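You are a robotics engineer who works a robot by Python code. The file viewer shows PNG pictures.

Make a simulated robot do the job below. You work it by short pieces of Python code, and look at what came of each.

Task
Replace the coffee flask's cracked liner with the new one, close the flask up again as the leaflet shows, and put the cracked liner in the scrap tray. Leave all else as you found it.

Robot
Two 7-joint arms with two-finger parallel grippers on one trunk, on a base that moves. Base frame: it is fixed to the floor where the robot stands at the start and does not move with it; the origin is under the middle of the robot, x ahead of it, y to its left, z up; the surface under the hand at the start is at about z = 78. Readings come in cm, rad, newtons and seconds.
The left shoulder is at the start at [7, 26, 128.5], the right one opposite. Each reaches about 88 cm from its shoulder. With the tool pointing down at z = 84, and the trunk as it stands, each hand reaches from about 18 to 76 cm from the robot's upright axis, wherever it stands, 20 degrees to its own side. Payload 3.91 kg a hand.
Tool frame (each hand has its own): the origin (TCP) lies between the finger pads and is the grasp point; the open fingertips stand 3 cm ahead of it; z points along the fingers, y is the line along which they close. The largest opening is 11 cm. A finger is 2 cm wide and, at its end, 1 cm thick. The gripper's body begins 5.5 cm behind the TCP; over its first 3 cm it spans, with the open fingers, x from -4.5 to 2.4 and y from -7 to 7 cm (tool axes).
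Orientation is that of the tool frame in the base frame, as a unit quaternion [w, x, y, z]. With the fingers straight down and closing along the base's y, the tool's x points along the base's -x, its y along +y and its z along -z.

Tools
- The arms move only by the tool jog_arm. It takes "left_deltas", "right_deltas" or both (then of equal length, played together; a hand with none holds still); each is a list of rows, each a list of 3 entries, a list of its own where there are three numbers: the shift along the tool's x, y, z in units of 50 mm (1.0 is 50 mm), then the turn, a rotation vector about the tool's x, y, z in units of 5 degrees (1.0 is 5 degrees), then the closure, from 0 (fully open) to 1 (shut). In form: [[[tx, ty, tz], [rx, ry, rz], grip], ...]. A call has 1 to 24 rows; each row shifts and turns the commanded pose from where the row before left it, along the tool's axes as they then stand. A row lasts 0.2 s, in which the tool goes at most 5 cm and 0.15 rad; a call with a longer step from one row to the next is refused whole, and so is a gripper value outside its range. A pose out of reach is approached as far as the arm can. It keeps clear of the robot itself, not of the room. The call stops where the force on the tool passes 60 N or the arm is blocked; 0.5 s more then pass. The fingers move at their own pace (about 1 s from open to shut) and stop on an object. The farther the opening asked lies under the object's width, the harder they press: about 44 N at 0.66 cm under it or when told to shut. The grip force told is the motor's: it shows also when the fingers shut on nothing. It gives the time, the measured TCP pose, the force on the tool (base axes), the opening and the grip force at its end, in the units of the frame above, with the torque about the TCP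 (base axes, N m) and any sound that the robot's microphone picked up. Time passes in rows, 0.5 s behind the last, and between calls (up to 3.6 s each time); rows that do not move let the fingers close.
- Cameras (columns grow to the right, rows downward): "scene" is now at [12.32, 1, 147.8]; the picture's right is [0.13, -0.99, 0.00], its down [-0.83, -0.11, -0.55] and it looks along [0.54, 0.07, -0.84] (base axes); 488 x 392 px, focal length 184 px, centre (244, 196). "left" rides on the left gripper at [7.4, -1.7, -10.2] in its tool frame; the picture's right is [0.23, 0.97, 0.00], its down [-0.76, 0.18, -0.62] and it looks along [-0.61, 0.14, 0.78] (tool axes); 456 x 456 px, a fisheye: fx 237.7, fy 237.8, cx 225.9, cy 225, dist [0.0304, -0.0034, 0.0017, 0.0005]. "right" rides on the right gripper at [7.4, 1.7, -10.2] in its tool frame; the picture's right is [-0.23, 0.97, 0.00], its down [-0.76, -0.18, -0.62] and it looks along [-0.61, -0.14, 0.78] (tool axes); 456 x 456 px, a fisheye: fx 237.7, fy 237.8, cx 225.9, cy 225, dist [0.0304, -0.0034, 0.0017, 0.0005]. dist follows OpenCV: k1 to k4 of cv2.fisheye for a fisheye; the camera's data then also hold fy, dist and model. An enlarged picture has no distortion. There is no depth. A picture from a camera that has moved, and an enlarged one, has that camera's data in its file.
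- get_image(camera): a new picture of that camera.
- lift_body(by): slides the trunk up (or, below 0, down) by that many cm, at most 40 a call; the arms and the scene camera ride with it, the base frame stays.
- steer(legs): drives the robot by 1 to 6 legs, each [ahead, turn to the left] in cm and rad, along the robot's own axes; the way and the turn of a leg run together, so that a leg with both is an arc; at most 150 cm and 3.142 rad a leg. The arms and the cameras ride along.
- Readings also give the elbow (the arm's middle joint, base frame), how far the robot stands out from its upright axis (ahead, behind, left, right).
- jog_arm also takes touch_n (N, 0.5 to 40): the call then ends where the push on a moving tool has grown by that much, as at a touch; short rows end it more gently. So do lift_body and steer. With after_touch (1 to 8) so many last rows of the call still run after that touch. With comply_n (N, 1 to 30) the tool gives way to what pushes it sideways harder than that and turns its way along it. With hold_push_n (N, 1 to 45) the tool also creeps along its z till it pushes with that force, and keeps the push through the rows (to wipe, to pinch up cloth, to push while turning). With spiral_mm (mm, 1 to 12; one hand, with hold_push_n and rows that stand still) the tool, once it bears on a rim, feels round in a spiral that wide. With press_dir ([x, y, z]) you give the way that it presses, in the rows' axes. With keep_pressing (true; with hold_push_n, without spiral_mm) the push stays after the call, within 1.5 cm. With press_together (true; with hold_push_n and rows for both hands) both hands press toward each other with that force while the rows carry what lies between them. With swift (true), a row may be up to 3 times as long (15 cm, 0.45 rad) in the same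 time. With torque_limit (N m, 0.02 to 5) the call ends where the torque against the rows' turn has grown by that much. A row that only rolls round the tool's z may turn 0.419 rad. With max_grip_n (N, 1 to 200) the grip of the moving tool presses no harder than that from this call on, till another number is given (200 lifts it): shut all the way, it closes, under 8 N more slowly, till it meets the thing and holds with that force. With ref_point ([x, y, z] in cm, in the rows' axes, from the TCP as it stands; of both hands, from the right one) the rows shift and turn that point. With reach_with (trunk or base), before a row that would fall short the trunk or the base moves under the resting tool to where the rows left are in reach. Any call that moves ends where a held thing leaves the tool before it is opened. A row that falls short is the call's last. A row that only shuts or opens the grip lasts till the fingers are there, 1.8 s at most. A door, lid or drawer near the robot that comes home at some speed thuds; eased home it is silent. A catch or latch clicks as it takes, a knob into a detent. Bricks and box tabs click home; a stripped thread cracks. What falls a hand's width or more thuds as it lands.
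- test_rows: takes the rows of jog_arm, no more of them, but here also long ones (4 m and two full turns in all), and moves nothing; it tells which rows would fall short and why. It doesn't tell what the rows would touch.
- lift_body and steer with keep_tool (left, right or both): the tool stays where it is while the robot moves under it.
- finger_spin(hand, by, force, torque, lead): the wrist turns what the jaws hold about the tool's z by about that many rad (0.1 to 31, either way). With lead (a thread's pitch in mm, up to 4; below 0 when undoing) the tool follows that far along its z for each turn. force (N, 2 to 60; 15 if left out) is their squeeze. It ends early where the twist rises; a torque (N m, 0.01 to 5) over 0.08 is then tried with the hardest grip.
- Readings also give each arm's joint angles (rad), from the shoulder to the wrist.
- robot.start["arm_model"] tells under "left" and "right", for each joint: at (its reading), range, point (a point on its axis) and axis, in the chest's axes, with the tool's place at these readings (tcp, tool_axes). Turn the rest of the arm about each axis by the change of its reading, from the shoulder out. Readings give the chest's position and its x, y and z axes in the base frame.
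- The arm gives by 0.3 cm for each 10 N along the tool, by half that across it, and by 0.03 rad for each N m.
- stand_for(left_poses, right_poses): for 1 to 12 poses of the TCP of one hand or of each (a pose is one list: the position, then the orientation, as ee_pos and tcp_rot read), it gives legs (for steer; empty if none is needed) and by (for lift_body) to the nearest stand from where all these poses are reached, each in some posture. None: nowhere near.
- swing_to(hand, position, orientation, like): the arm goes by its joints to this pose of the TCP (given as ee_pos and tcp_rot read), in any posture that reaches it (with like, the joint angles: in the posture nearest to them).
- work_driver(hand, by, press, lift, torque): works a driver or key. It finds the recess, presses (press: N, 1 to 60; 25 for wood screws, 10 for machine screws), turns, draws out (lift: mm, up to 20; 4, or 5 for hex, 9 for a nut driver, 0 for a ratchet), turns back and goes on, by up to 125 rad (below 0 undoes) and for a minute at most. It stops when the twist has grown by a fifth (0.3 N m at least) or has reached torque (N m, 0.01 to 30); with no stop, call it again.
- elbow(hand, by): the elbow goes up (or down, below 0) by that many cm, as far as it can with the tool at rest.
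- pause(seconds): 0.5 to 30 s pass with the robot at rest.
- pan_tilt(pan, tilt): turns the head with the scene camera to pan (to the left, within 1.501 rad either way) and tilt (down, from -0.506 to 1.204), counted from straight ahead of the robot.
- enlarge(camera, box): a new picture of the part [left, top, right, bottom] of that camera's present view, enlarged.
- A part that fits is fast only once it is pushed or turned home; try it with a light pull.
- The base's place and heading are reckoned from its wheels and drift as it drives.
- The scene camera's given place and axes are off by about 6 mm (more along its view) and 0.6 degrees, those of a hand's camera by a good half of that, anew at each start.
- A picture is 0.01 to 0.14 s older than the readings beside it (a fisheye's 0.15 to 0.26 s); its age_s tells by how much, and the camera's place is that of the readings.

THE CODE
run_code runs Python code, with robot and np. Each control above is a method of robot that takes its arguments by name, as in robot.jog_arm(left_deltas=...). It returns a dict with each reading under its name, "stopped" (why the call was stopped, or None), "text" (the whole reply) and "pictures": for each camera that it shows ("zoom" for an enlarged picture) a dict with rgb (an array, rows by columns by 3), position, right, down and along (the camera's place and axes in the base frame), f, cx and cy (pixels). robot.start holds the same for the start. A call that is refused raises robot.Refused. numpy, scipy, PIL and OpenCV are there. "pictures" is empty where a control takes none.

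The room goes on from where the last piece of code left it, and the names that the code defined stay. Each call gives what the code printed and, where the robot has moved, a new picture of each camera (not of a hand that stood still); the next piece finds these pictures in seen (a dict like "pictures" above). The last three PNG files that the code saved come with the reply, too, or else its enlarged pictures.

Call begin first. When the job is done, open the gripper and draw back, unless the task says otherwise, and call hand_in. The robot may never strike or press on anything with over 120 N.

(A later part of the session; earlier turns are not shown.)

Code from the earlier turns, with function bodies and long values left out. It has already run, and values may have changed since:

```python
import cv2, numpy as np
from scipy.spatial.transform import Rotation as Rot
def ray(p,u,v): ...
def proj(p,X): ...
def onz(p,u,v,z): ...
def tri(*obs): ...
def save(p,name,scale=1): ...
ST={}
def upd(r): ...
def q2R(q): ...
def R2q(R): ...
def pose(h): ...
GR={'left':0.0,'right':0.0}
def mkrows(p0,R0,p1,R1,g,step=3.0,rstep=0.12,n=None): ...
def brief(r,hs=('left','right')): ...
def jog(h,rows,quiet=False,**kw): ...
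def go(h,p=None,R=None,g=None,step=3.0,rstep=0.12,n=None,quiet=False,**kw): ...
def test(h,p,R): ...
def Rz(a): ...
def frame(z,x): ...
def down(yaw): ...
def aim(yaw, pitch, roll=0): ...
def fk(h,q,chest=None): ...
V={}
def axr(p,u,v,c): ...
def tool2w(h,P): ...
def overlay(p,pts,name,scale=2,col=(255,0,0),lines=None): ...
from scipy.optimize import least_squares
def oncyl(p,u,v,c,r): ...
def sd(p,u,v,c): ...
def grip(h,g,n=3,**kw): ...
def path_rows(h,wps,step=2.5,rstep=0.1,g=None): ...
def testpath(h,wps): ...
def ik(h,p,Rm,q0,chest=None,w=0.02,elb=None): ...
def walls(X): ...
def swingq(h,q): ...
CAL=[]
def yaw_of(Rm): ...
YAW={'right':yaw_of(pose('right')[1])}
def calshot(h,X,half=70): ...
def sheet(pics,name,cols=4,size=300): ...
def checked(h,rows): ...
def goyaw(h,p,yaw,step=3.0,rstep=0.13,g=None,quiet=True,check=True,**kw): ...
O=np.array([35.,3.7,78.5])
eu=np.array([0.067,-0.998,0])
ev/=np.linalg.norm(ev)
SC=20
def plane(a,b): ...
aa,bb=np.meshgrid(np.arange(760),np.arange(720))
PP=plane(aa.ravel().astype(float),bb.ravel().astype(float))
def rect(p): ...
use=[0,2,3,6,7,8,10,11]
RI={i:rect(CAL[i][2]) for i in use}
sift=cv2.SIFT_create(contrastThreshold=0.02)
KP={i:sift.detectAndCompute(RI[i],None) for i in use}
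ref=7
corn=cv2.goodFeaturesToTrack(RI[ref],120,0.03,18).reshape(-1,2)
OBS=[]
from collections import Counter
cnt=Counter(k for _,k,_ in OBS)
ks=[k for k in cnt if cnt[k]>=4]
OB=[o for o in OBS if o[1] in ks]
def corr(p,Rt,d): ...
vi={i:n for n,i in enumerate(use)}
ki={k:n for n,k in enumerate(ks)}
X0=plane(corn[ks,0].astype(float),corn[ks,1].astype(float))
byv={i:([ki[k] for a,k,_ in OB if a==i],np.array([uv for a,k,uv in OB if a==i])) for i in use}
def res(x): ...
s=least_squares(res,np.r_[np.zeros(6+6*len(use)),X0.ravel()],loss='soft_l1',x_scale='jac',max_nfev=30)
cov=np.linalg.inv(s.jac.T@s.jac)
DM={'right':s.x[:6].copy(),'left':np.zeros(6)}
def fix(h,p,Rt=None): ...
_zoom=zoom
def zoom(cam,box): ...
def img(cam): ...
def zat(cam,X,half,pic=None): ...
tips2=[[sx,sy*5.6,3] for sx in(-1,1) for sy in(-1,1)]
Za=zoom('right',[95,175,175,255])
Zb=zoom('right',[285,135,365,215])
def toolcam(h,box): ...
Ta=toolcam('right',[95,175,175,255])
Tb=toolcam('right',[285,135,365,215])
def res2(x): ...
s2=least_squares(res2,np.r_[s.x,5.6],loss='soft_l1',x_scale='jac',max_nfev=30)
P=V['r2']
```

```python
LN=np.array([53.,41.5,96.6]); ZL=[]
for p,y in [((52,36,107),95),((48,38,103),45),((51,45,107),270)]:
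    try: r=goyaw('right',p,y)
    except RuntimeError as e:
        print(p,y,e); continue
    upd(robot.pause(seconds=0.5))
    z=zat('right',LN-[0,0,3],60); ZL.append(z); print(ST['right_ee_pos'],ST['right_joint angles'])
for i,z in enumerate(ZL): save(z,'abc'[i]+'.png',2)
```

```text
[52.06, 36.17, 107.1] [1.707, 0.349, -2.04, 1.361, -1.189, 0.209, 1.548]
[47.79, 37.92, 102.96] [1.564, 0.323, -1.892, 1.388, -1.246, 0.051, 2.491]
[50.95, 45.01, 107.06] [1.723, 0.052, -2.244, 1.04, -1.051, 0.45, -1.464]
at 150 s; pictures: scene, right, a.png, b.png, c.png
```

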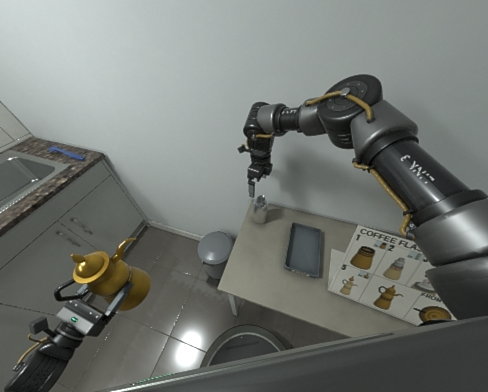

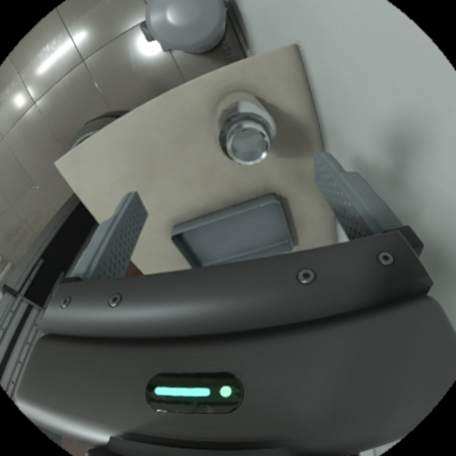

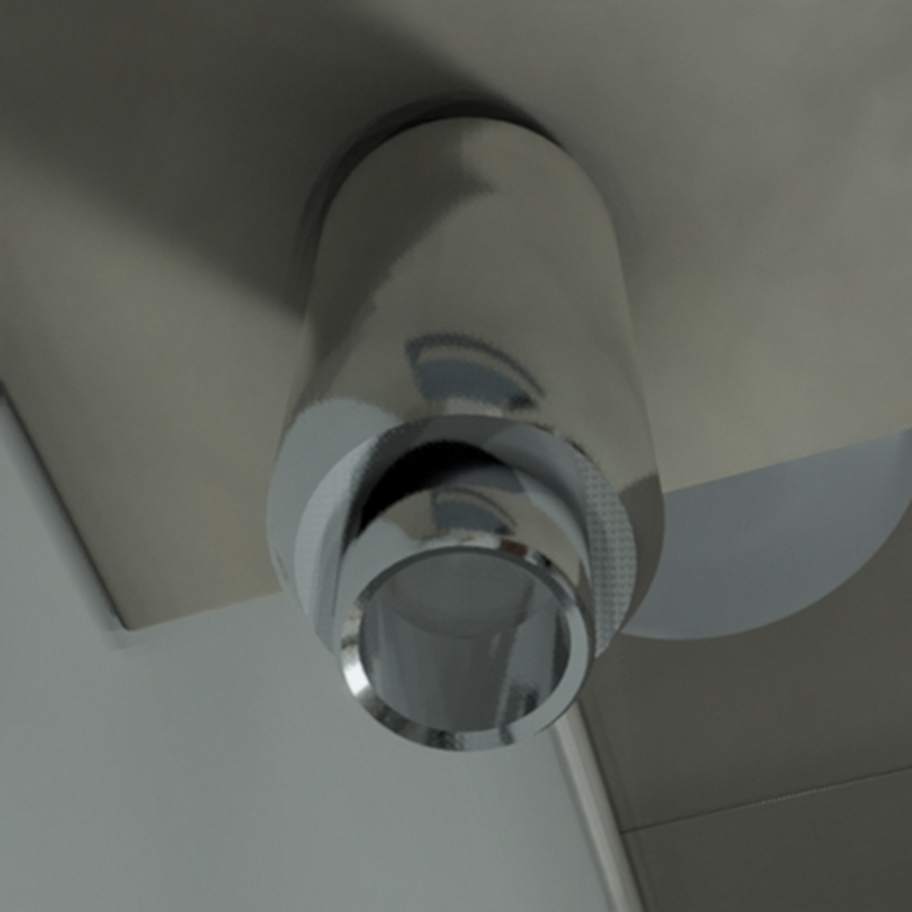

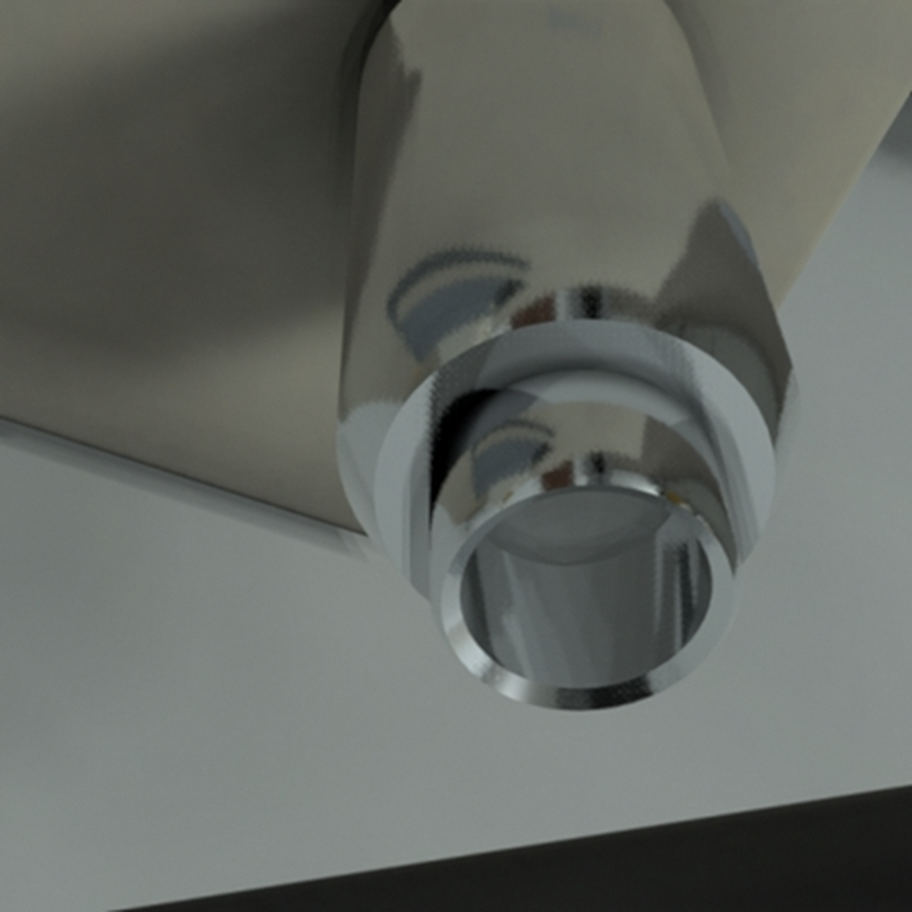

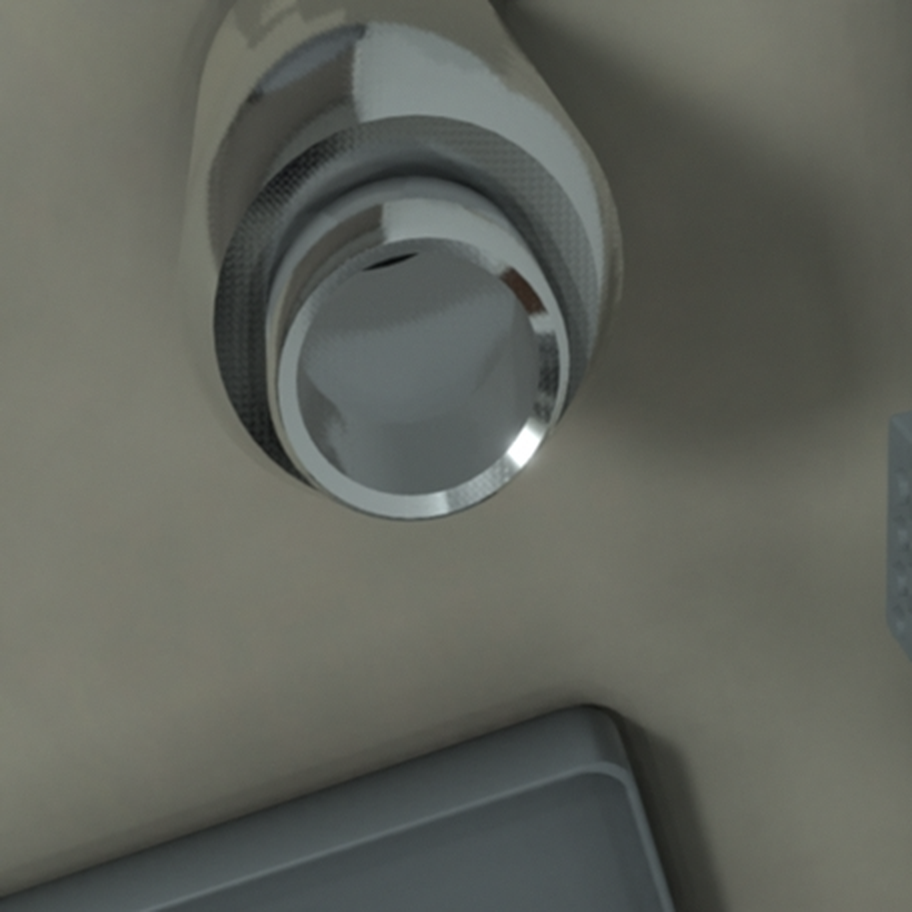

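```python
def fitcirc(views,x0,sc=2,fixed=None):
    # views: [(pic,[(u,v),...])]; horizontal circle (cx,cy,z,r)
    def f(x):
        x=np.array(x); 
        if fixed:
            for k,v in fixed.items(): x[k]=v
        return [np.linalg.norm(onz(p,u/sc,v/sc,x[2])[:2]-x[:2])-x[3] for p,pts in views for u,v in pts]
    s=least_squares(f,x0); x=s.x
    if fixed:
        for k,v in fixed.items(): x[k]=v
    return x,np.round(s.fun,2)
m,e=fitcirc([(ZL[0],[(359,645),(571,640),(465,547),(465,733)]),(ZL[1],[(461,595),(712,585),(585,487),(580,688)]),(ZL[2],[(298,385),(543,365),(420,252),(410,495)])],[53,41.5,96,1.5]); print('mouth inner',m,e)
print('shoulder',fitcirc([(ZL[0],[(296,565),(637,565),(465,415)]),(ZL[1],[(375,490),(776,480),(585,320)]),(ZL[2],[(214,320),(410,115),(596,300)])],[53,41.5,94,2.5]))
print('neck outer',[axr(ZL[0],u/2,v/2,m) for u,v in [(335,630),(595,620)]],[axr(ZL[1],u/2,v/2,m) for u,v in [(430,560),(736,570)]])
print('body',[axr(ZL[0],u/2,v/2,m) for u,v in [(305,320),(634,340),(275,470),(660,480)]],[axr(ZL[1],u/2,v/2,m) for u,v in [(350,200),(748,230)]])
print('bottom',[onz(ZL[0],470/2,116/2,z) for z in (77,78,79)])
NL=m.copy()
```

```text
mouth inner [53.148 43.786 94.725  1.711] [-0.   -0.05  0.01  0.09  0.01 -0.06  0.05 -0.    0.02 -0.04 -0.01 -0.02]
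shoulder (array([53.124, 43.786, 92.482,  2.876]), array([ 0.04, -0.02, -0.06,  0.06, -0.03,  0.01,  0.04,  0.03, -0.07]))
neck outer [(-2.08, 94.88), (2.06, 94.51)] [(-2.13, 93.97), (1.97, 94.92)]
body [(-3.48, 84.0), (3.45, 84.82), (-3.48, 90.58), (3.45, 90.8)] [(-3.59, 83.62), (3.43, 86.7)]
bottom [array([52.762, 40.925, 77.   ]), array([52.721, 40.635, 78.   ]), array([52.679, 40.345, 79.   ])]
at 150 s; pictures: none, as the robot has not moved
```

```python
r=goyaw('right',(50,36,120),200)
r=goyaw('right',(48,14,124),125)
r=upd(robot.lift_body(by=-6.5)); print(r['chest position'],r['left_ee_pos'],r['right_ee_pos'])
WC=np.array([35.,36.5]); RW=aim(-30,0)
pw=np.r_[WC,0]-RW[:,2]*1.76
wps=[([15,54,96],aim(-12,0)),([pw[0],pw[1],96],RW)]
testpath('left',wps+[([pw[0],pw[1],89],RW)])
```

```text
[-9.36, 18.45, 131.82] [-2.24, 67.24, 95.97] [48.05, 13.89, 117.67]
11 every row is in reach
at 157 s; pictures: scene, right, left
```

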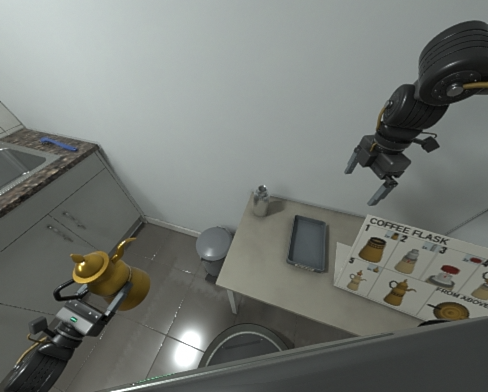

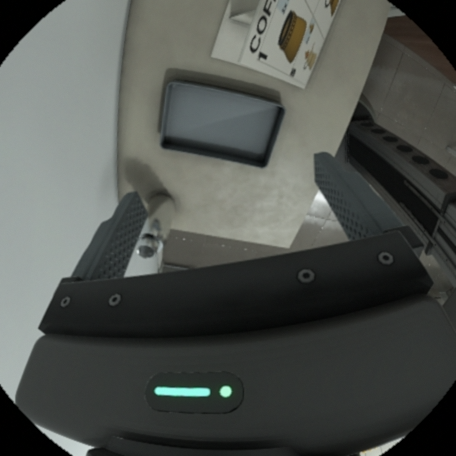

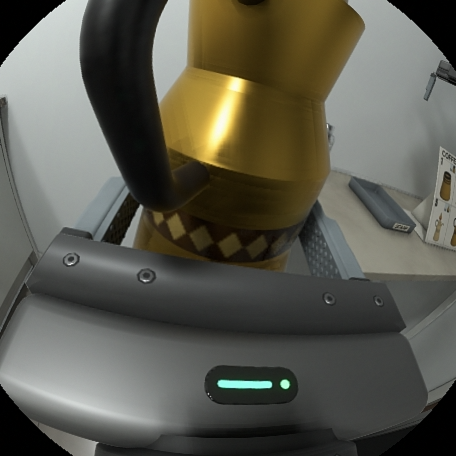

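```python
r=jog('left',path_rows('left',wps,step=2.0))
r=go('left',[pw[0],pw[1],90.2],RW,step=1.0,touch_n=6)
r=go('left',[pw[0],pw[1],88.6],RW,step=0.15,touch_n=6)
r=upd(robot.pause(seconds=1)); brief(r,('left',))
```

```text
left p [33.56, 37.36, 95.83] q [0.18, 0.683, -0.186, 0.683] F [-0.3, 0.3, -9.3] T [0.08, 0.12, 0.0] open 9.35 gf 42.3 elb [-3.97, 66.44, 105.71] j [0.792, 0.342, -1.806, 1.651, 0.531, -0.04, -2.342]
  > left joints allow a turn about the tool's z of: [0.873, -6.109]
left p [33.36, 37.57, 90.24] q [0.186, 0.684, -0.179, 0.683] F [0.5, 0.5, -9.4] T [0.08, 0.15, -0.01] open 9.35 gf 42.5 elb [-4.7, 63.84, 103.23] j [0.705, 0.295, -1.806, 1.457, 0.559, 0.106, -2.318]
  > left joints allow a turn about the tool's z of: [1.047, -6.283]
STOPPED: stopped in row 10 (left hand): the force on the tool changed by as much as was asked; the commanded pose now lies on the row's line, as far along as the tool got
left p [33.47, 37.32, 89.24] q [0.18, 0.682, -0.183, 0.685] F [0.5, -0.3, -6.4] T [0.16, 0.01, 0.01] open 9.35 gf 42.5 elb [-4.54, 63.25, 102.68] j [0.691, 0.276, -1.805, 1.41, 0.564, 0.133, -2.323]
  > left joints allow a turn about the tool's z of: [1.047, -6.283]
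  > stopped in row 10 (left hand): the force on the tool changed by as much as was asked; the commanded pose now lies on the row's line, as far along as the tool got
left p [33.47, 37.34, 89.24] q [0.183, 0.682, -0.183, 0.684] F [-0.9, -2.1, -4.4] T [0.13, 0.08, -0.03] open 9.35 gf 42.6 elb [-4.39, 62.8, 102.84] j [0.691, 0.278, -1.805, 1.408, 0.564, 0.136, -2.321]
at 169 s; pictures: scene, left
```

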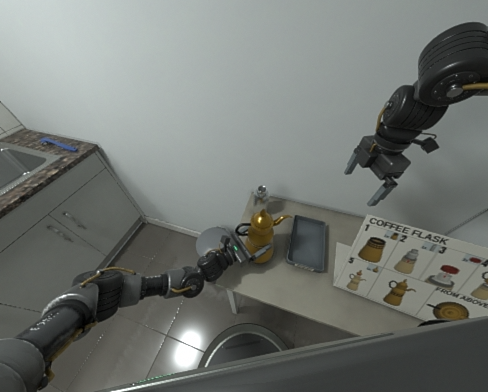

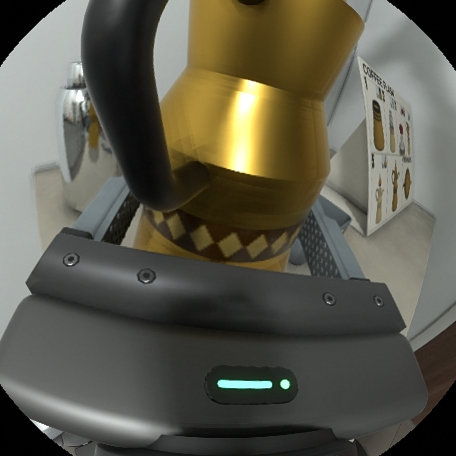

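```python
def shift(h,d,n=1,g=None,**kw):
    _,Rm=pose(h); g=GR[h] if g is None else g
    return jog(h,[[(Rm.T@np.array(d,float)/5/n).tolist(),[0,0,0],float(g)]]*n,**kw)
r=shift('left',[0,0,-0.08],1,quiet=True)
r=grip('left',0.1,4)
r=grip('left',0.16,3,quiet=True)
r=grip('left',1.0,4)
V['l10']=img('left')
ZF=[]
FT=np.r_[WC,107]
for p,y in [((37,30,118),110),((39,38,116),200),((33,42,117),290)]:
    try: r=goyaw('right',p,y)
    except RuntimeError as e:
        print(p,y,e); continue
    upd(robot.pause(seconds=0.5))
    z=zat('right',np.r_[WC,101],70); ZF.append(z); print(ST['right_ee_pos'],ST['right_joint angles'])
for i,z in enumerate(ZF): save(z,'abc'[i]+'.png',2)
```

```text
left p [33.46, 37.41, 89.18] q [0.183, 0.682, -0.184, 0.684] F [0.6, -0.3, -1.0] T [-0.01, -0.06, 0.01] open 9.86 gf 0.1 elb [-4.39, 62.8, 102.84] j [0.691, 0.278, -1.805, 1.407, 0.564, 0.136, -2.321]
  > left joints allow a turn about the tool's z of: [1.047, -6.283]
left p [33.37, 37.28, 89.31] q [0.182, 0.682, -0.183, 0.684] F [-1.1, 0.0, 1.3] T [0.03, -0.02, -0.05] open 9.35 gf 42.8 elb [-4.28, 63.18, 102.63] j [0.691, 0.276, -1.805, 1.405, 0.562, 0.138, -2.321]
  > left joints allow a turn about the tool's z of: [1.047, -6.283]
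[36.83, 30.43, 117.98] [2.182, 0.431, -1.983, 2.121, -1.168, 0.394, 1.925]
[39.11, 37.66, 116.0] [2.161, 0.239, -2.131, 1.833, -1.037, 0.454, 0.264]
[33.0, 42.22, 117.2] [2.262, 0.044, -2.197, 1.833, -0.836, 0.529, -1.103]
at 185 s; pictures: scene, right, left, a.png, b.png, c.png
```

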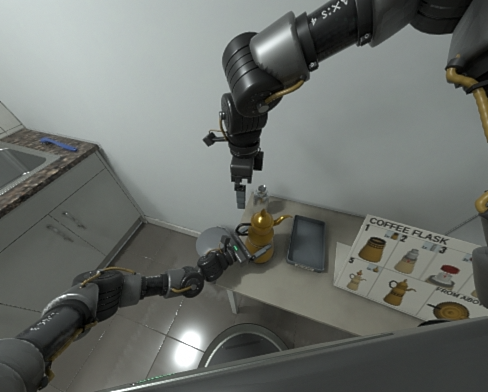

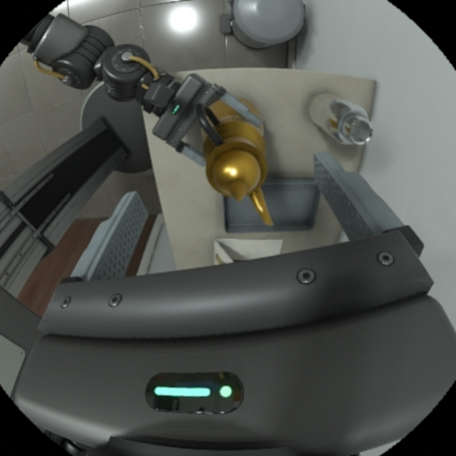

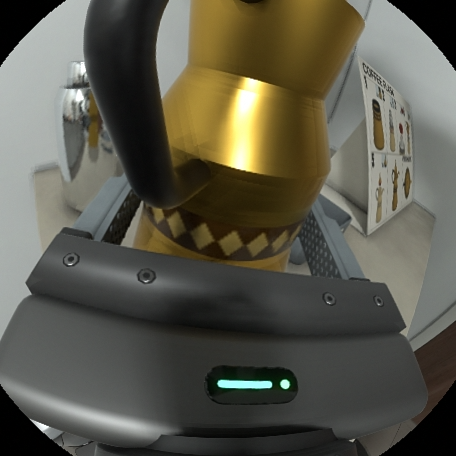

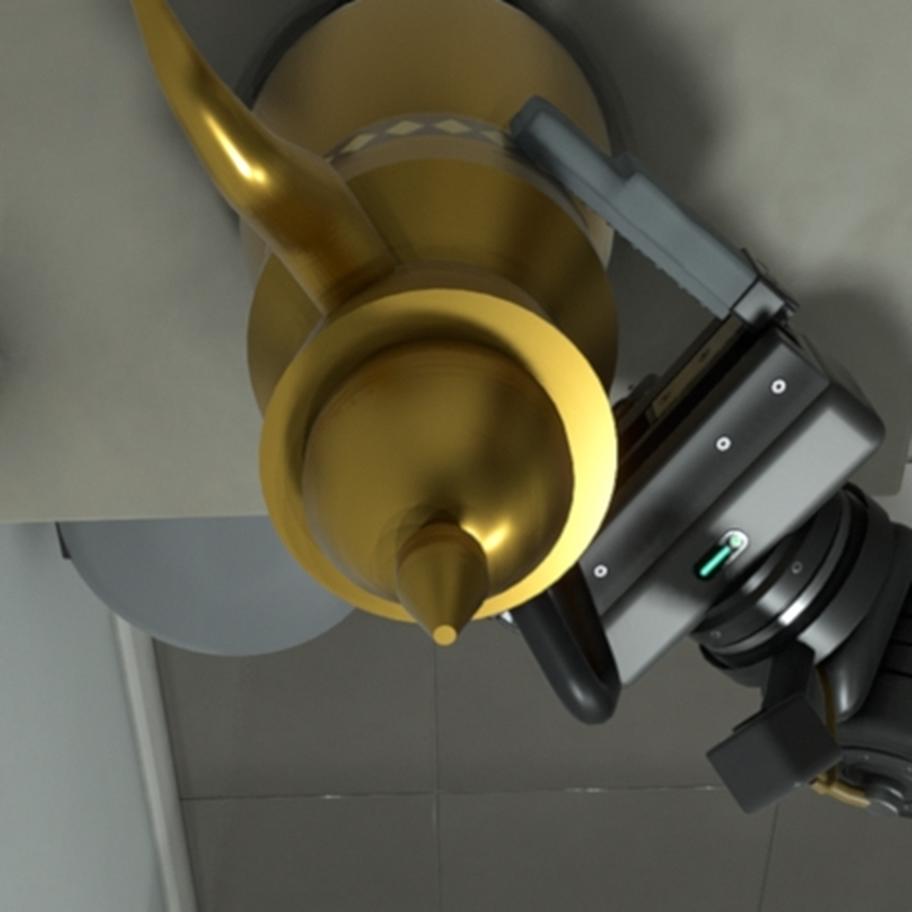

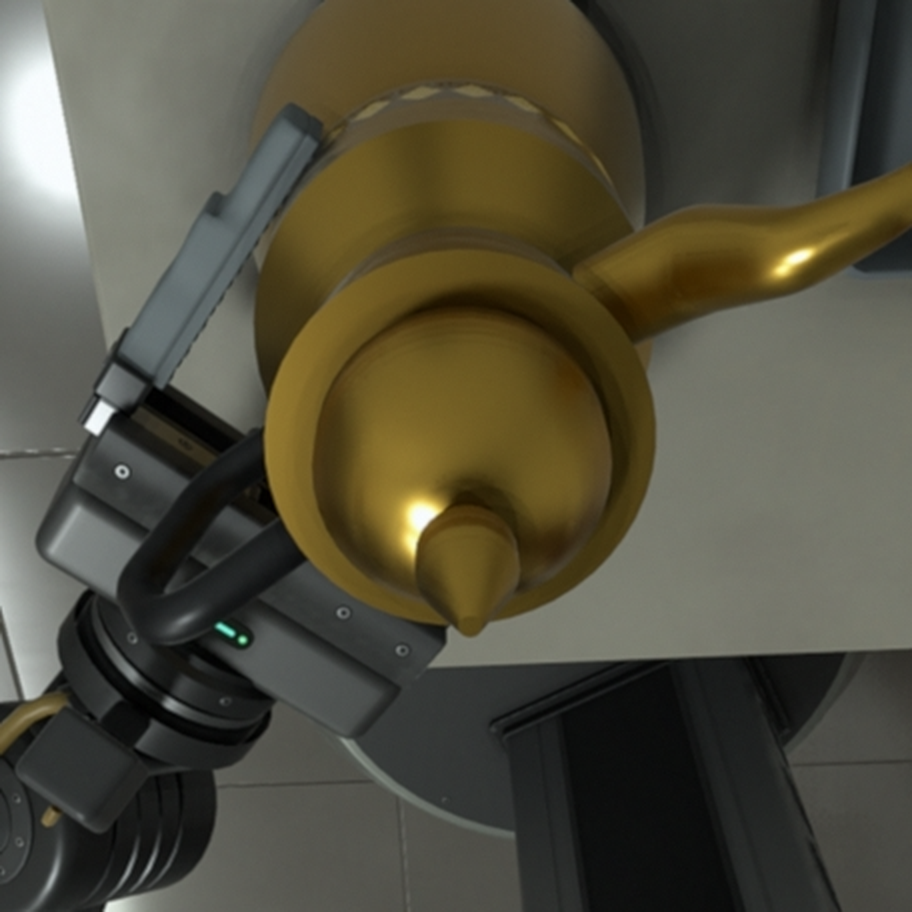

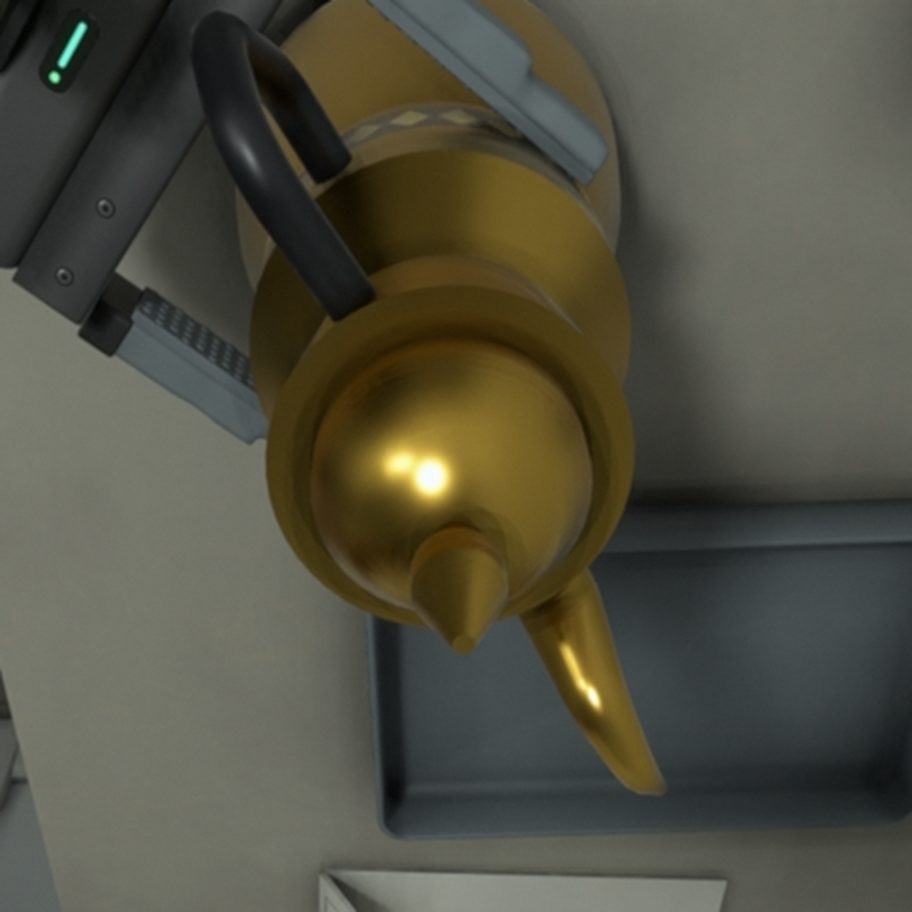

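```python
tipF,e=tri((ZF[0],445/2,635/2),(ZF[1],471/2,626/2),(ZF[2],463/2,645/2)); print('tip',tipF,e)
rim,e=fitcirc([(ZF[0],[(260,455),(617,455),(440,288),(380,613),(520,602)]),(ZF[1],[(265,440),(656,435),(460,248),(400,614),(540,606)]),(ZF[2],[(266,455),(634,455),(450,285),(400,620),(530,610)])],[35,36.5,100,4]); print('rim',rim,e)
dome,e=fitcirc([(ZF[0],[(303,480),(574,475),(440,342)]),(ZF[1],[(313,460),(611,460),(462,308)]),(ZF[2],[(311,480),(592,480),(452,340)])],[35,36.5,100,3]); print('dome',dome,e)
fin,e=fitcirc([(ZF[0],[(396,570),(489,570),(443,524)]),(ZF[1],[(416,555),(520,555),(468,505)]),(ZF[2],[(411,580),(508,580),(460,528)])],[35,36.5,104,1]); print('finial',fin,e)
sh,e=fitcirc([(ZF[0],[(247,340),(619,335),(432,158)]),(ZF[1],[(254,320),(450,119)]),(ZF[2],[(249,335),(631,335),(440,149)])],[35,36.5,93,4.8]); print('shoulder',sh,e)
print('spout tip',onz(ZF[2],660/2,792/2,100.3), 'handle',tri((ZF[0],595/2,705/2),(ZF[1],150/2,615/2)))
print('left cam corners',tri((ZF[0],750/2,812/2),(ZF[1],98/2,831/2)),tri((ZF[0],708/2,755/2),(ZF[1],62/2,707/2)), img('left')['position'])
```

```text
tip [ 35.214  36.399 106.516] [0.1, 0.14, 0.07]
rim [35.229 36.419 99.656  3.891] [-0.07  0.07 -0.07  0.06  0.12 -0.08  0.08  0.11 -0.16 -0.06  0.07 -0.08
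 -0.02 -0.01  0.03]
dome [ 35.211  36.379 100.05    2.949] [-0.04  0.03 -0.13 -0.08  0.06  0.13  0.03 -0.02  0.02]
finial [ 35.215  36.382 104.033   0.925] [-0.04  0.04 -0.13 -0.09  0.07  0.13  0.02 -0.02  0.03]
shoulder [35.18  36.415 92.98   4.739] [-0.    0.03 -0.09 -0.08  0.13  0.06 -0.02 -0.02]
spout tip [ 41.5    28.887 100.3  ] handle (array([30.258, 42.744, 98.72 ]), [0.13, 0.13])
left cam corners (array([ 26.553,  43.391, 101.807]), [0.01, 0.01]) (array([26.273, 45.252, 96.846]), [0.11, 0.11]) [25.53 43.82 96.47]
at 185 s; pictures: none, as the robot has not moved
```

```python
AX=np.array([35.21,36.40])
def meanpose(h,n=4):
    ps=[];qs=[]
    for _ in range(n):
        upd(robot.pause(seconds=0.5)); p,Rm=pose(h); ps.append(p); qs.append(Rm)
    p=np.mean(ps,0); Rm=Rot.from_matrix(np.array(qs)).mean().as_matrix()
    ST[h+'_ee_pos']=list(p); ST[h+'_tcp_rot']=R2q(Rm); return p,Rm
r=goyaw('right',np.r_[AX,114],129,g=0.6)
for i in range(5): print(upd(robot.pause(seconds=0.5))['right_ee_pos'],ST['right_tcp_rot'])
meanpose('right')
r=goyaw('right',np.r_[AX,106.4],129,step=1.0,touch_n=4,quiet=False)
save(zat('right',np.r_[AX,104],70),'a.png',2)
save(zat('scene',np.r_[AX,102],35),'b.png',2)
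```

```text
[35.29, 36.15, 113.89] [-0.003, 0.903, -0.43, -0.002]
[35.28, 36.16, 113.89] [-0.003, 0.903, -0.43, -0.002]
[35.28, 36.16, 113.89] [-0.003, 0.903, -0.43, -0.002]
[35.28, 36.16, 113.89] [-0.003, 0.903, -0.43, -0.002]
[35.28, 36.16, 113.89] [-0.003, 0.903, -0.43, -0.002]
right p [35.1, 36.46, 106.31] q [0.001, 0.902, -0.431, 0.003] F [1.0, -0.5, 0.5] T [0.0, 0.01, 0.01] open 4.36 gf 0.1 elb [44.07, 17.23, 143.4] j [1.92, 0.23, -2.072, 1.953, -1.068, 0.168, 1.621]
  > right joints allow a turn about the tool's z of: [1.396, -4.712]
at 198 s; pictures: scene, right, a.png, b.png
```

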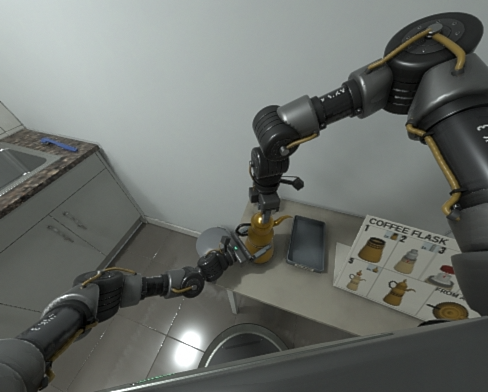

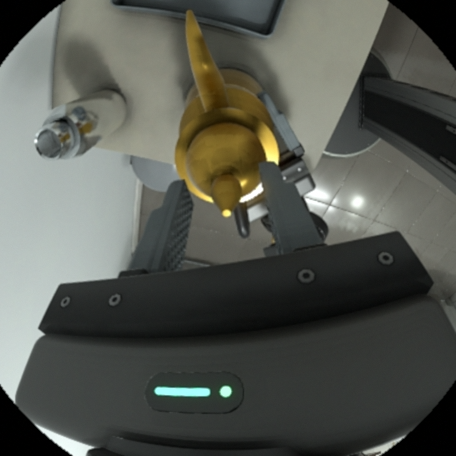

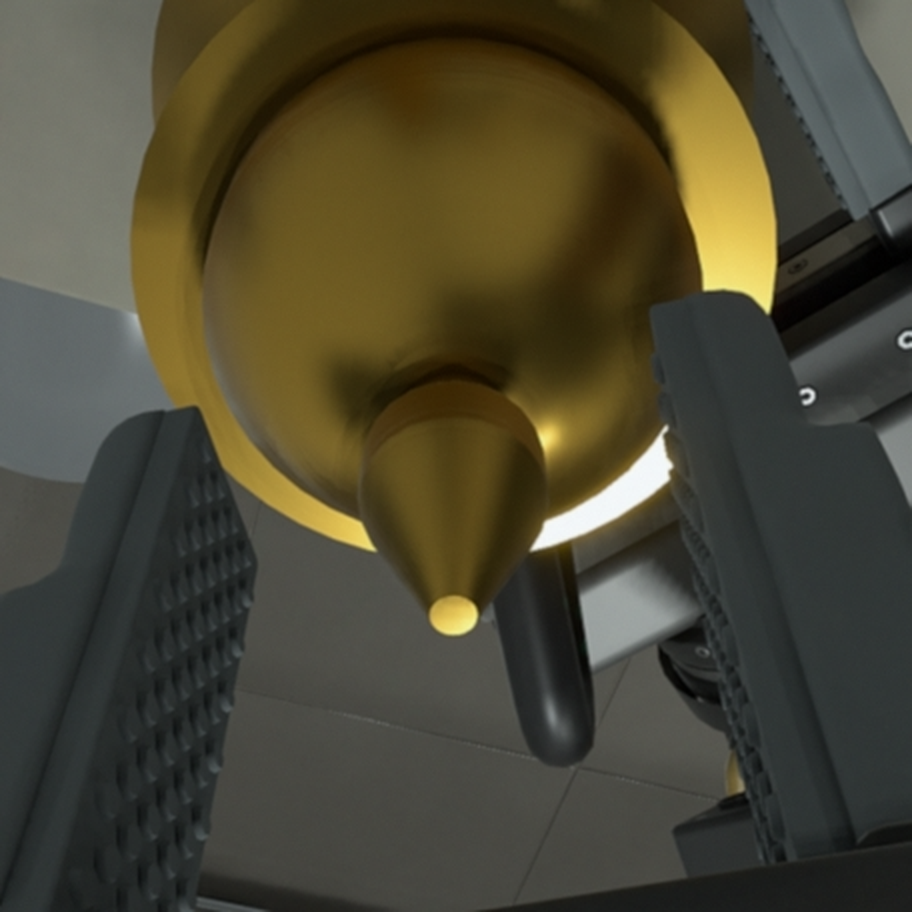

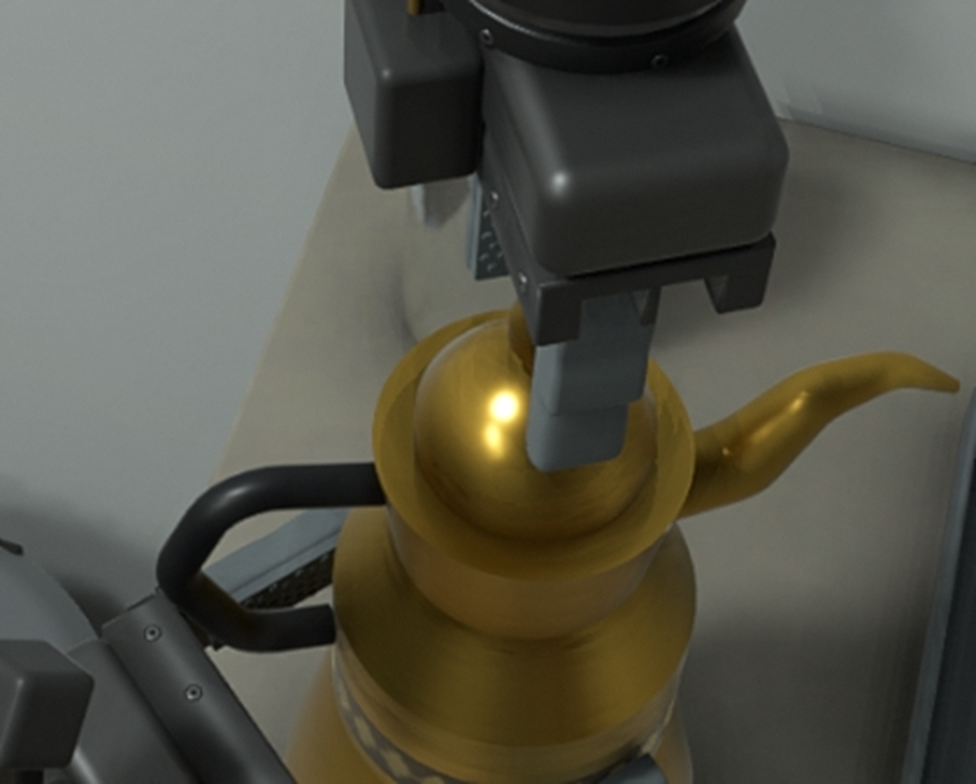

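```python
Zt=zat('right',np.r_[AX,104],70)
X=onz(Zt,453/2,615/2,106.516); p,Rm=pose('right'); print(X,Rm.T@(X-p))
d=X-p; d[2]=0
r=shift('right',d,1,quiet=True)
r=grip('right',1.0,6,max_grip_n=30)
SP0=pose('right')
r=shift('right',[0,0,0.8],8,touch_n=8)
brief(r,('left',))
```

```text
[ 35.297  36.224 106.516] [ 0.309 -0.005 -0.204]
right p [35.26, 36.33, 106.29] q [0.004, 0.902, -0.431, -0.001] F [-2.7, -1.5, -0.6] T [0.0, 0.06, -0.04] open 1.65 gf 26.5 elb [44.36, 16.97, 143.35] j [1.92, 0.239, -2.072, 1.951, -1.07, 0.176, 1.613]
  > right joints allow a turn about the tool's z of: [1.396, -4.712]
STOPPED: stopped in row 5 (right hand): the force on the tool changed by as much as was asked; the commanded pose now lies on the row's line, as far along as the tool got
right p [35.27, 36.3, 106.29] q [0.004, 0.902, -0.431, -0.001] F [-1.6, 0.4, -0.4] T [-0.04, 0.01, 0.01] open 1.65 gf 26.1 elb [44.36, 16.97, 143.35] j [1.92, 0.241, -2.07, 1.955, -1.07, 0.173, 1.614]
  > right joints allow a turn about the tool's z of: [1.396, -4.712]
  > stopped in row 5 (right hand): the force on the tool changed by as much as was asked; the commanded pose now lies on the row's line, as far along as the tool got
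STOPPED: stopped in row 5 (right hand): the force on the tool changed by as much as was asked; the commanded pose now lies on the row's line, as far along as the tool got
left p [33.4, 37.29, 89.32] q [0.182, 0.683, -0.183, 0.683] F [0.6, -1.1, 1.4] T [0.05, 0.03, -0.02] open 9.35 gf 42.9 elb [-4.33, 63.07, 102.75] j [0.689, 0.274, -1.805, 1.4, 0.562, 0.143, -2.318]
  > right joints allow a turn about the tool's z of: [1.396, -4.712]
  > stopped in row 5 (right hand): the force on the tool changed by as much as was asked; the commanded pose now lies on the row's line, as far along as the tool got
at 202 s; pictures: scene, right, left, 261_zoom.png
```

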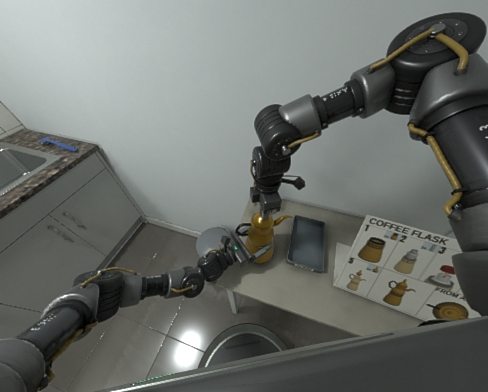

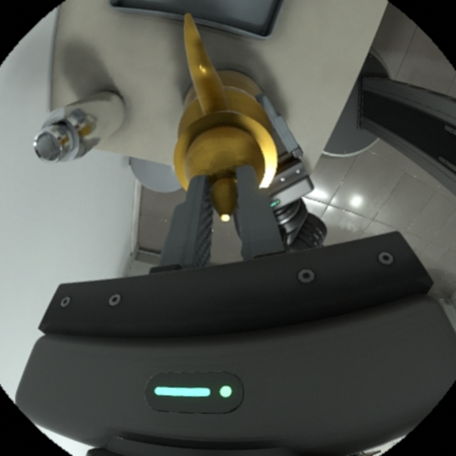

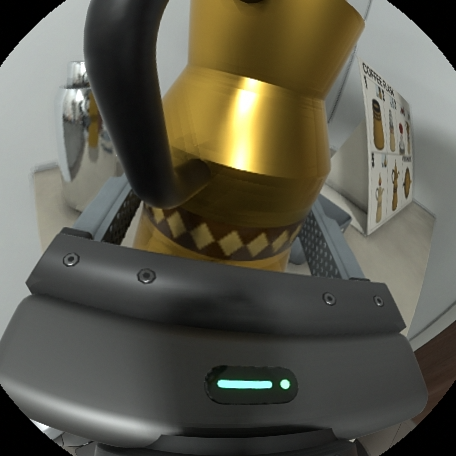

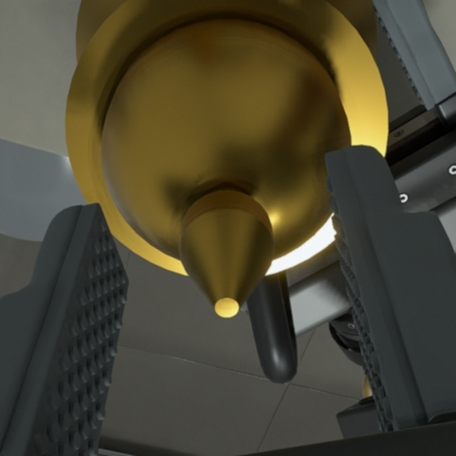

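```python
def twist(h,deg,n,dz=0,g=None,**kw):
    # deg: anticlockwise from above (tool pointing down); dz: rise in cm
    g=GR[h] if g is None else g
    r=jog(h,[[[0,0,-dz/5/n],[0,0,-deg/5/n],float(g)]]*n,quiet=True,**kw)
    y1=yaw_of(pose(h)[1]); YAW[h]=y1+360*round((YAW[h]+(deg if not r['stopped'] else deg/2)-y1)/360)
    return r
def line(r,h='right'):
    o='left' if h=='right' else 'right'
    ex=[l for l in r['text'].split('\n') if not l.startswith(('time_s','left_','right_','trunk travel','robot x','stands out','chest ','head pan')) and 'joints allow' not in l]
    print(f"yaw {YAW[h]:.1f} p {r[h+'_ee_pos']} F {r[h+'_contact_force']} T {r[h+'_torque']} op {r[h+'_opening']} gf {r[h+'_grasp_force']}| other F {r[o+'_contact_force']} Tz {r[o+'_torque'][2]}",ex)
for i in range(5):
    r=twist('right',4,3,torque_limit=0.25); line(r)
    if r['stopped']: break
save(zat('right',np.r_[AX,104],70),'a.png',2)
```

```text
yaw 132.6 p [35.3, 36.26, 106.41] F [-1.2, 1.2, -2.7] T [0.01, 0.04, -0.1] op 1.62 gf 26.3| other F [-0.9, -0.7, 1.4] Tz 0.06 []
yaw 136.6 p [35.33, 36.27, 106.43] F [-1.2, -0.1, -0.5] T [-0.03, -0.05, -0.11] op 1.68 gf 26.5| other F [-0.6, -0.7, 1.0] Tz -0.02 []
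yaw 140.5 p [35.34, 36.28, 106.45] F [-0.4, 0.0, 0.9] T [-0.02, -0.01, -0.15] op 1.68 gf 26.7| other F [-0.5, 0.1, 0.8] Tz 0.02 []
yaw 144.8 p [35.34, 36.14, 106.48] F [-0.3, 0.5, 1.0] T [-0.05, -0.04, -0.18] op 1.67 gf 25.8| other F [-0.8, -1.7, 1.6] Tz 0.06 []
yaw 148.6 p [35.37, 36.15, 106.48] F [-0.2, 0.4, 0.6] T [-0.02, 0.0, -0.18] op 1.67 gf 26.1| other F [-1.5, -0.7, -0.6] Tz 0.06 []
at 207 s; pictures: scene, right, left, a.png
```

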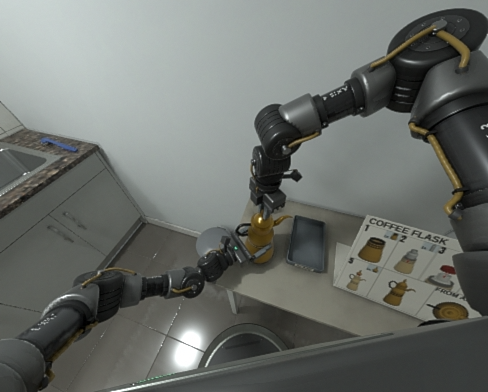

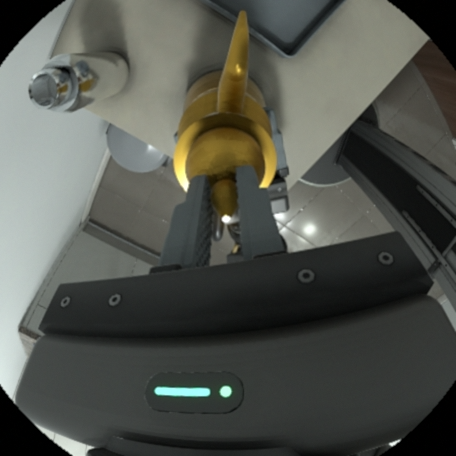

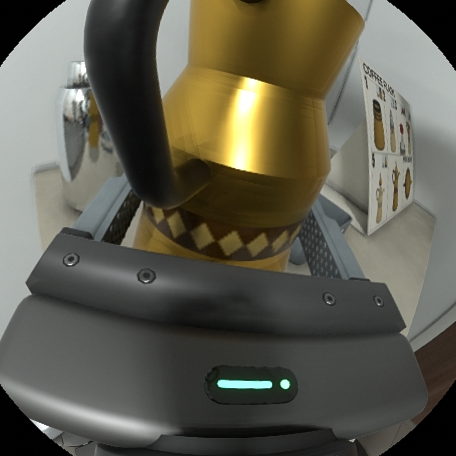

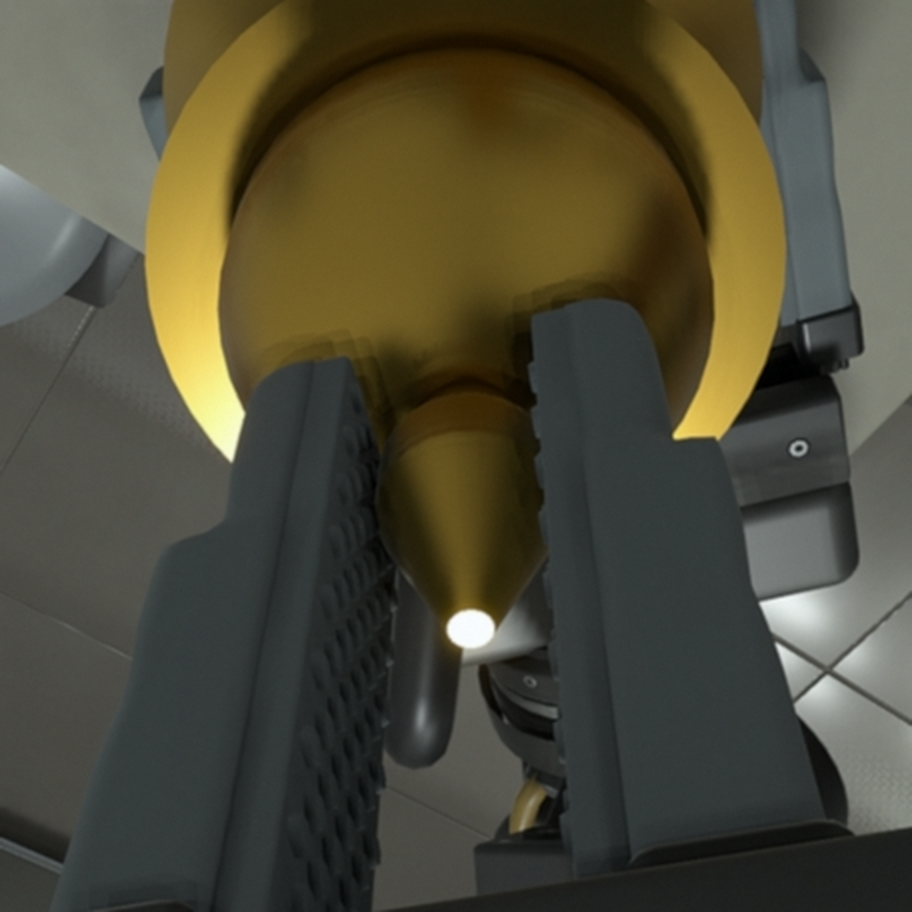

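```python
for i in range(8):
    r=jog('right',[[[0,0,-0.02],[0,0,0],1.0]]+[[[0,0,0],[0,0,0],1.0]]*3,quiet=True); line(r)
    if r['right_contact_force'][2]<-15 or r['stopped']: break
save(zat('right',np.r_[AX,104],70),'a.png',2)
```

```text
yaw 148.6 p [35.52, 36.24, 106.41] F [-0.4, 0.2, -1.6] T [0.0, -0.02, -0.11] op 1.67 gf 26.1| other F [-1.0, -1.3, 0.0] Tz 0.09 []
yaw 148.6 p [35.56, 36.25, 106.42] F [0.2, 0.9, -5.3] T [0.0, 0.01, -0.16] op 1.67 gf 25.9| other F [-0.3, -0.6, 1.9] Tz 0.04 []
yaw 148.6 p [35.56, 36.24, 106.42] F [-0.2, 0.5, -8.7] T [-0.01, -0.07, -0.04] op 1.67 gf 26.1| other F [-0.2, -0.8, 2.4] Tz 0.09 []
yaw 148.6 p [35.47, 36.18, 106.45] F [-0.3, -0.2, -10.1] T [0.02, -0.1, -0.07] op 1.67 gf 26.2| other F [-0.2, -0.8, 3.2] Tz 0.03 []
yaw 148.6 p [35.47, 36.17, 106.49] F [0.2, 0.2, -10.6] T [-0.03, -0.07, -0.08] op 1.67 gf 26.5| other F [-0.5, -0.9, 5.9] Tz 0.05 []
yaw 148.6 p [35.55, 36.26, 106.63] F [0.3, 0.3, -16.1] T [0.0, -0.08, -0.06] op 1.67 gf 26.3| other F [-1.1, -0.5, 6.4] Tz 0.08 []
at 213 s; pictures: scene, a.png
```

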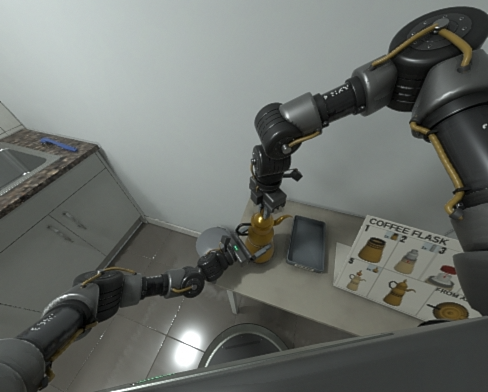

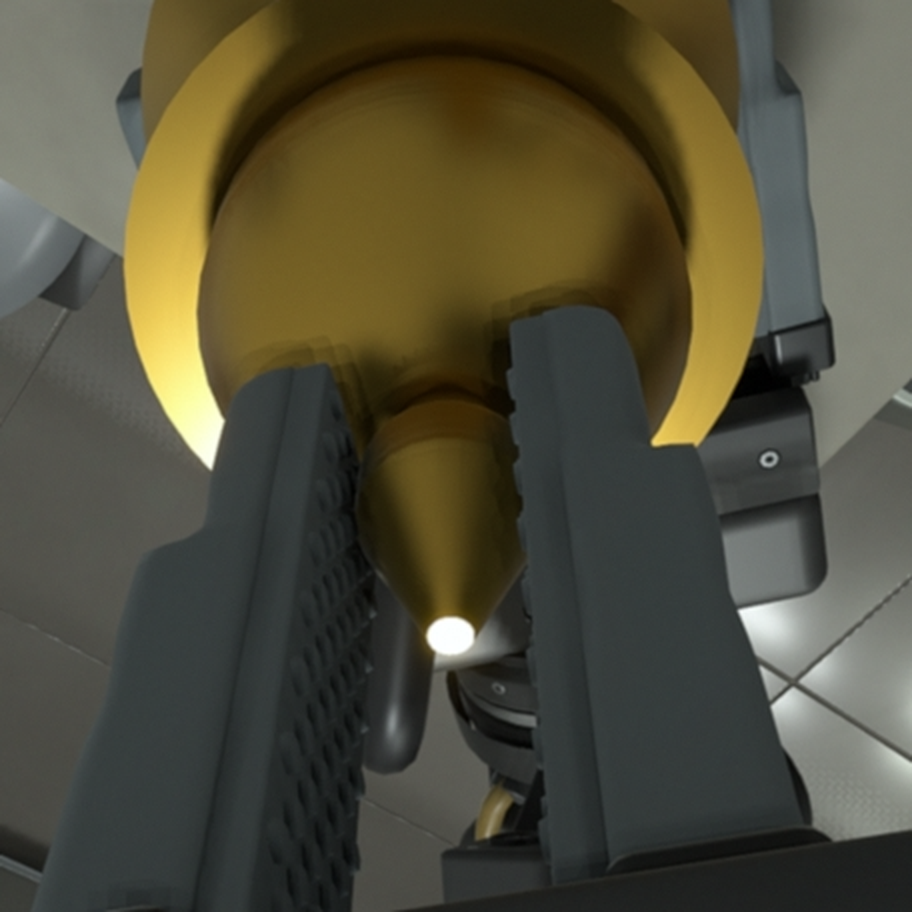

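```python
r=jog('right',[[[0,0,0.055],[0,0,0],1.0]]*2+[[[0,0,0],[0,0,0],1.0]]*3,quiet=True); line(r)
r=grip('right',1.0,4,max_grip_n=200,quiet=True); line(r)
for i in range(8):
    r=twist('right',5,3,torque_limit=0.4); line(r)
    if r['stopped']: break
save(zat('right',np.r_[AX,104],70),'a.png',2)
```

```text
yaw 148.6 p [35.48, 36.22, 106.33] F [2.2, -0.5, -4.5] T [-0.01, -0.04, -0.06] op 1.67 gf 26.0| other F [0.5, 0.4, 2.0] Tz 0.05 []
yaw 148.6 p [35.48, 36.21, 106.34] F [1.0, -0.1, -5.0] T [0.04, -0.05, -0.01] op 1.64 gf 44.5| other F [0.7, 0.9, 2.2] Tz 0.03 []
yaw 153.7 p [35.45, 36.25, 106.34] F [2.3, 1.9, -2.0] T [0.06, -0.08, -0.17] op 1.65 gf 44.0| other F [-0.4, 1.4, 1.0] Tz 0.17 []
yaw 158.8 p [35.44, 36.23, 106.36] F [0.7, 1.2, -2.4] T [0.06, -0.04, -0.24] op 1.65 gf 43.5| other F [0.7, 0.4, 1.3] Tz 0.21 []
yaw 163.7 p [35.43, 36.32, 106.4] F [0.7, 1.3, 0.0] T [0.04, -0.04, -0.26] op 1.64 gf 43.8| other F [0.1, 0.3, 1.1] Tz 0.28 []
yaw 168.6 p [35.44, 36.28, 106.42] F [0.9, 2.8, -2.7] T [0.07, -0.07, -0.22] op 1.64 gf 44.3| other F [0.0, -0.5, 1.7] Tz 0.18 []
yaw 173.6 p [35.46, 36.35, 106.42] F [2.0, 2.2, -2.2] T [0.04, 0.0, -0.17] op 1.65 gf 44.1| other F [-0.2, -0.8, 1.6] Tz 0.18 []
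yaw 178.6 p [35.47, 36.36, 106.44] F [0.7, 2.9, -0.4] T [0.02, 0.04, -0.26] op 1.65 gf 43.9| other F [0.9, -1.4, 1.6] Tz 0.2 []
yaw 183.6 p [35.33, 36.22, 106.43] F [1.3, 3.5, -0.6] T [0.04, -0.01, -0.22] op 1.64 gf 44.1| other F [-0.9, -1.3, 1.7] Tz 0.21 []
yaw 188.8 p [35.33, 36.3, 106.45] F [-0.3, 2.8, 0.2] T [0.07, 0.02, -0.18] op 1.65 gf 44.2| other F [1.0, -1.9, 1.3] Tz 0.17 []
at 222 s; pictures: scene, right, left, a.png
```

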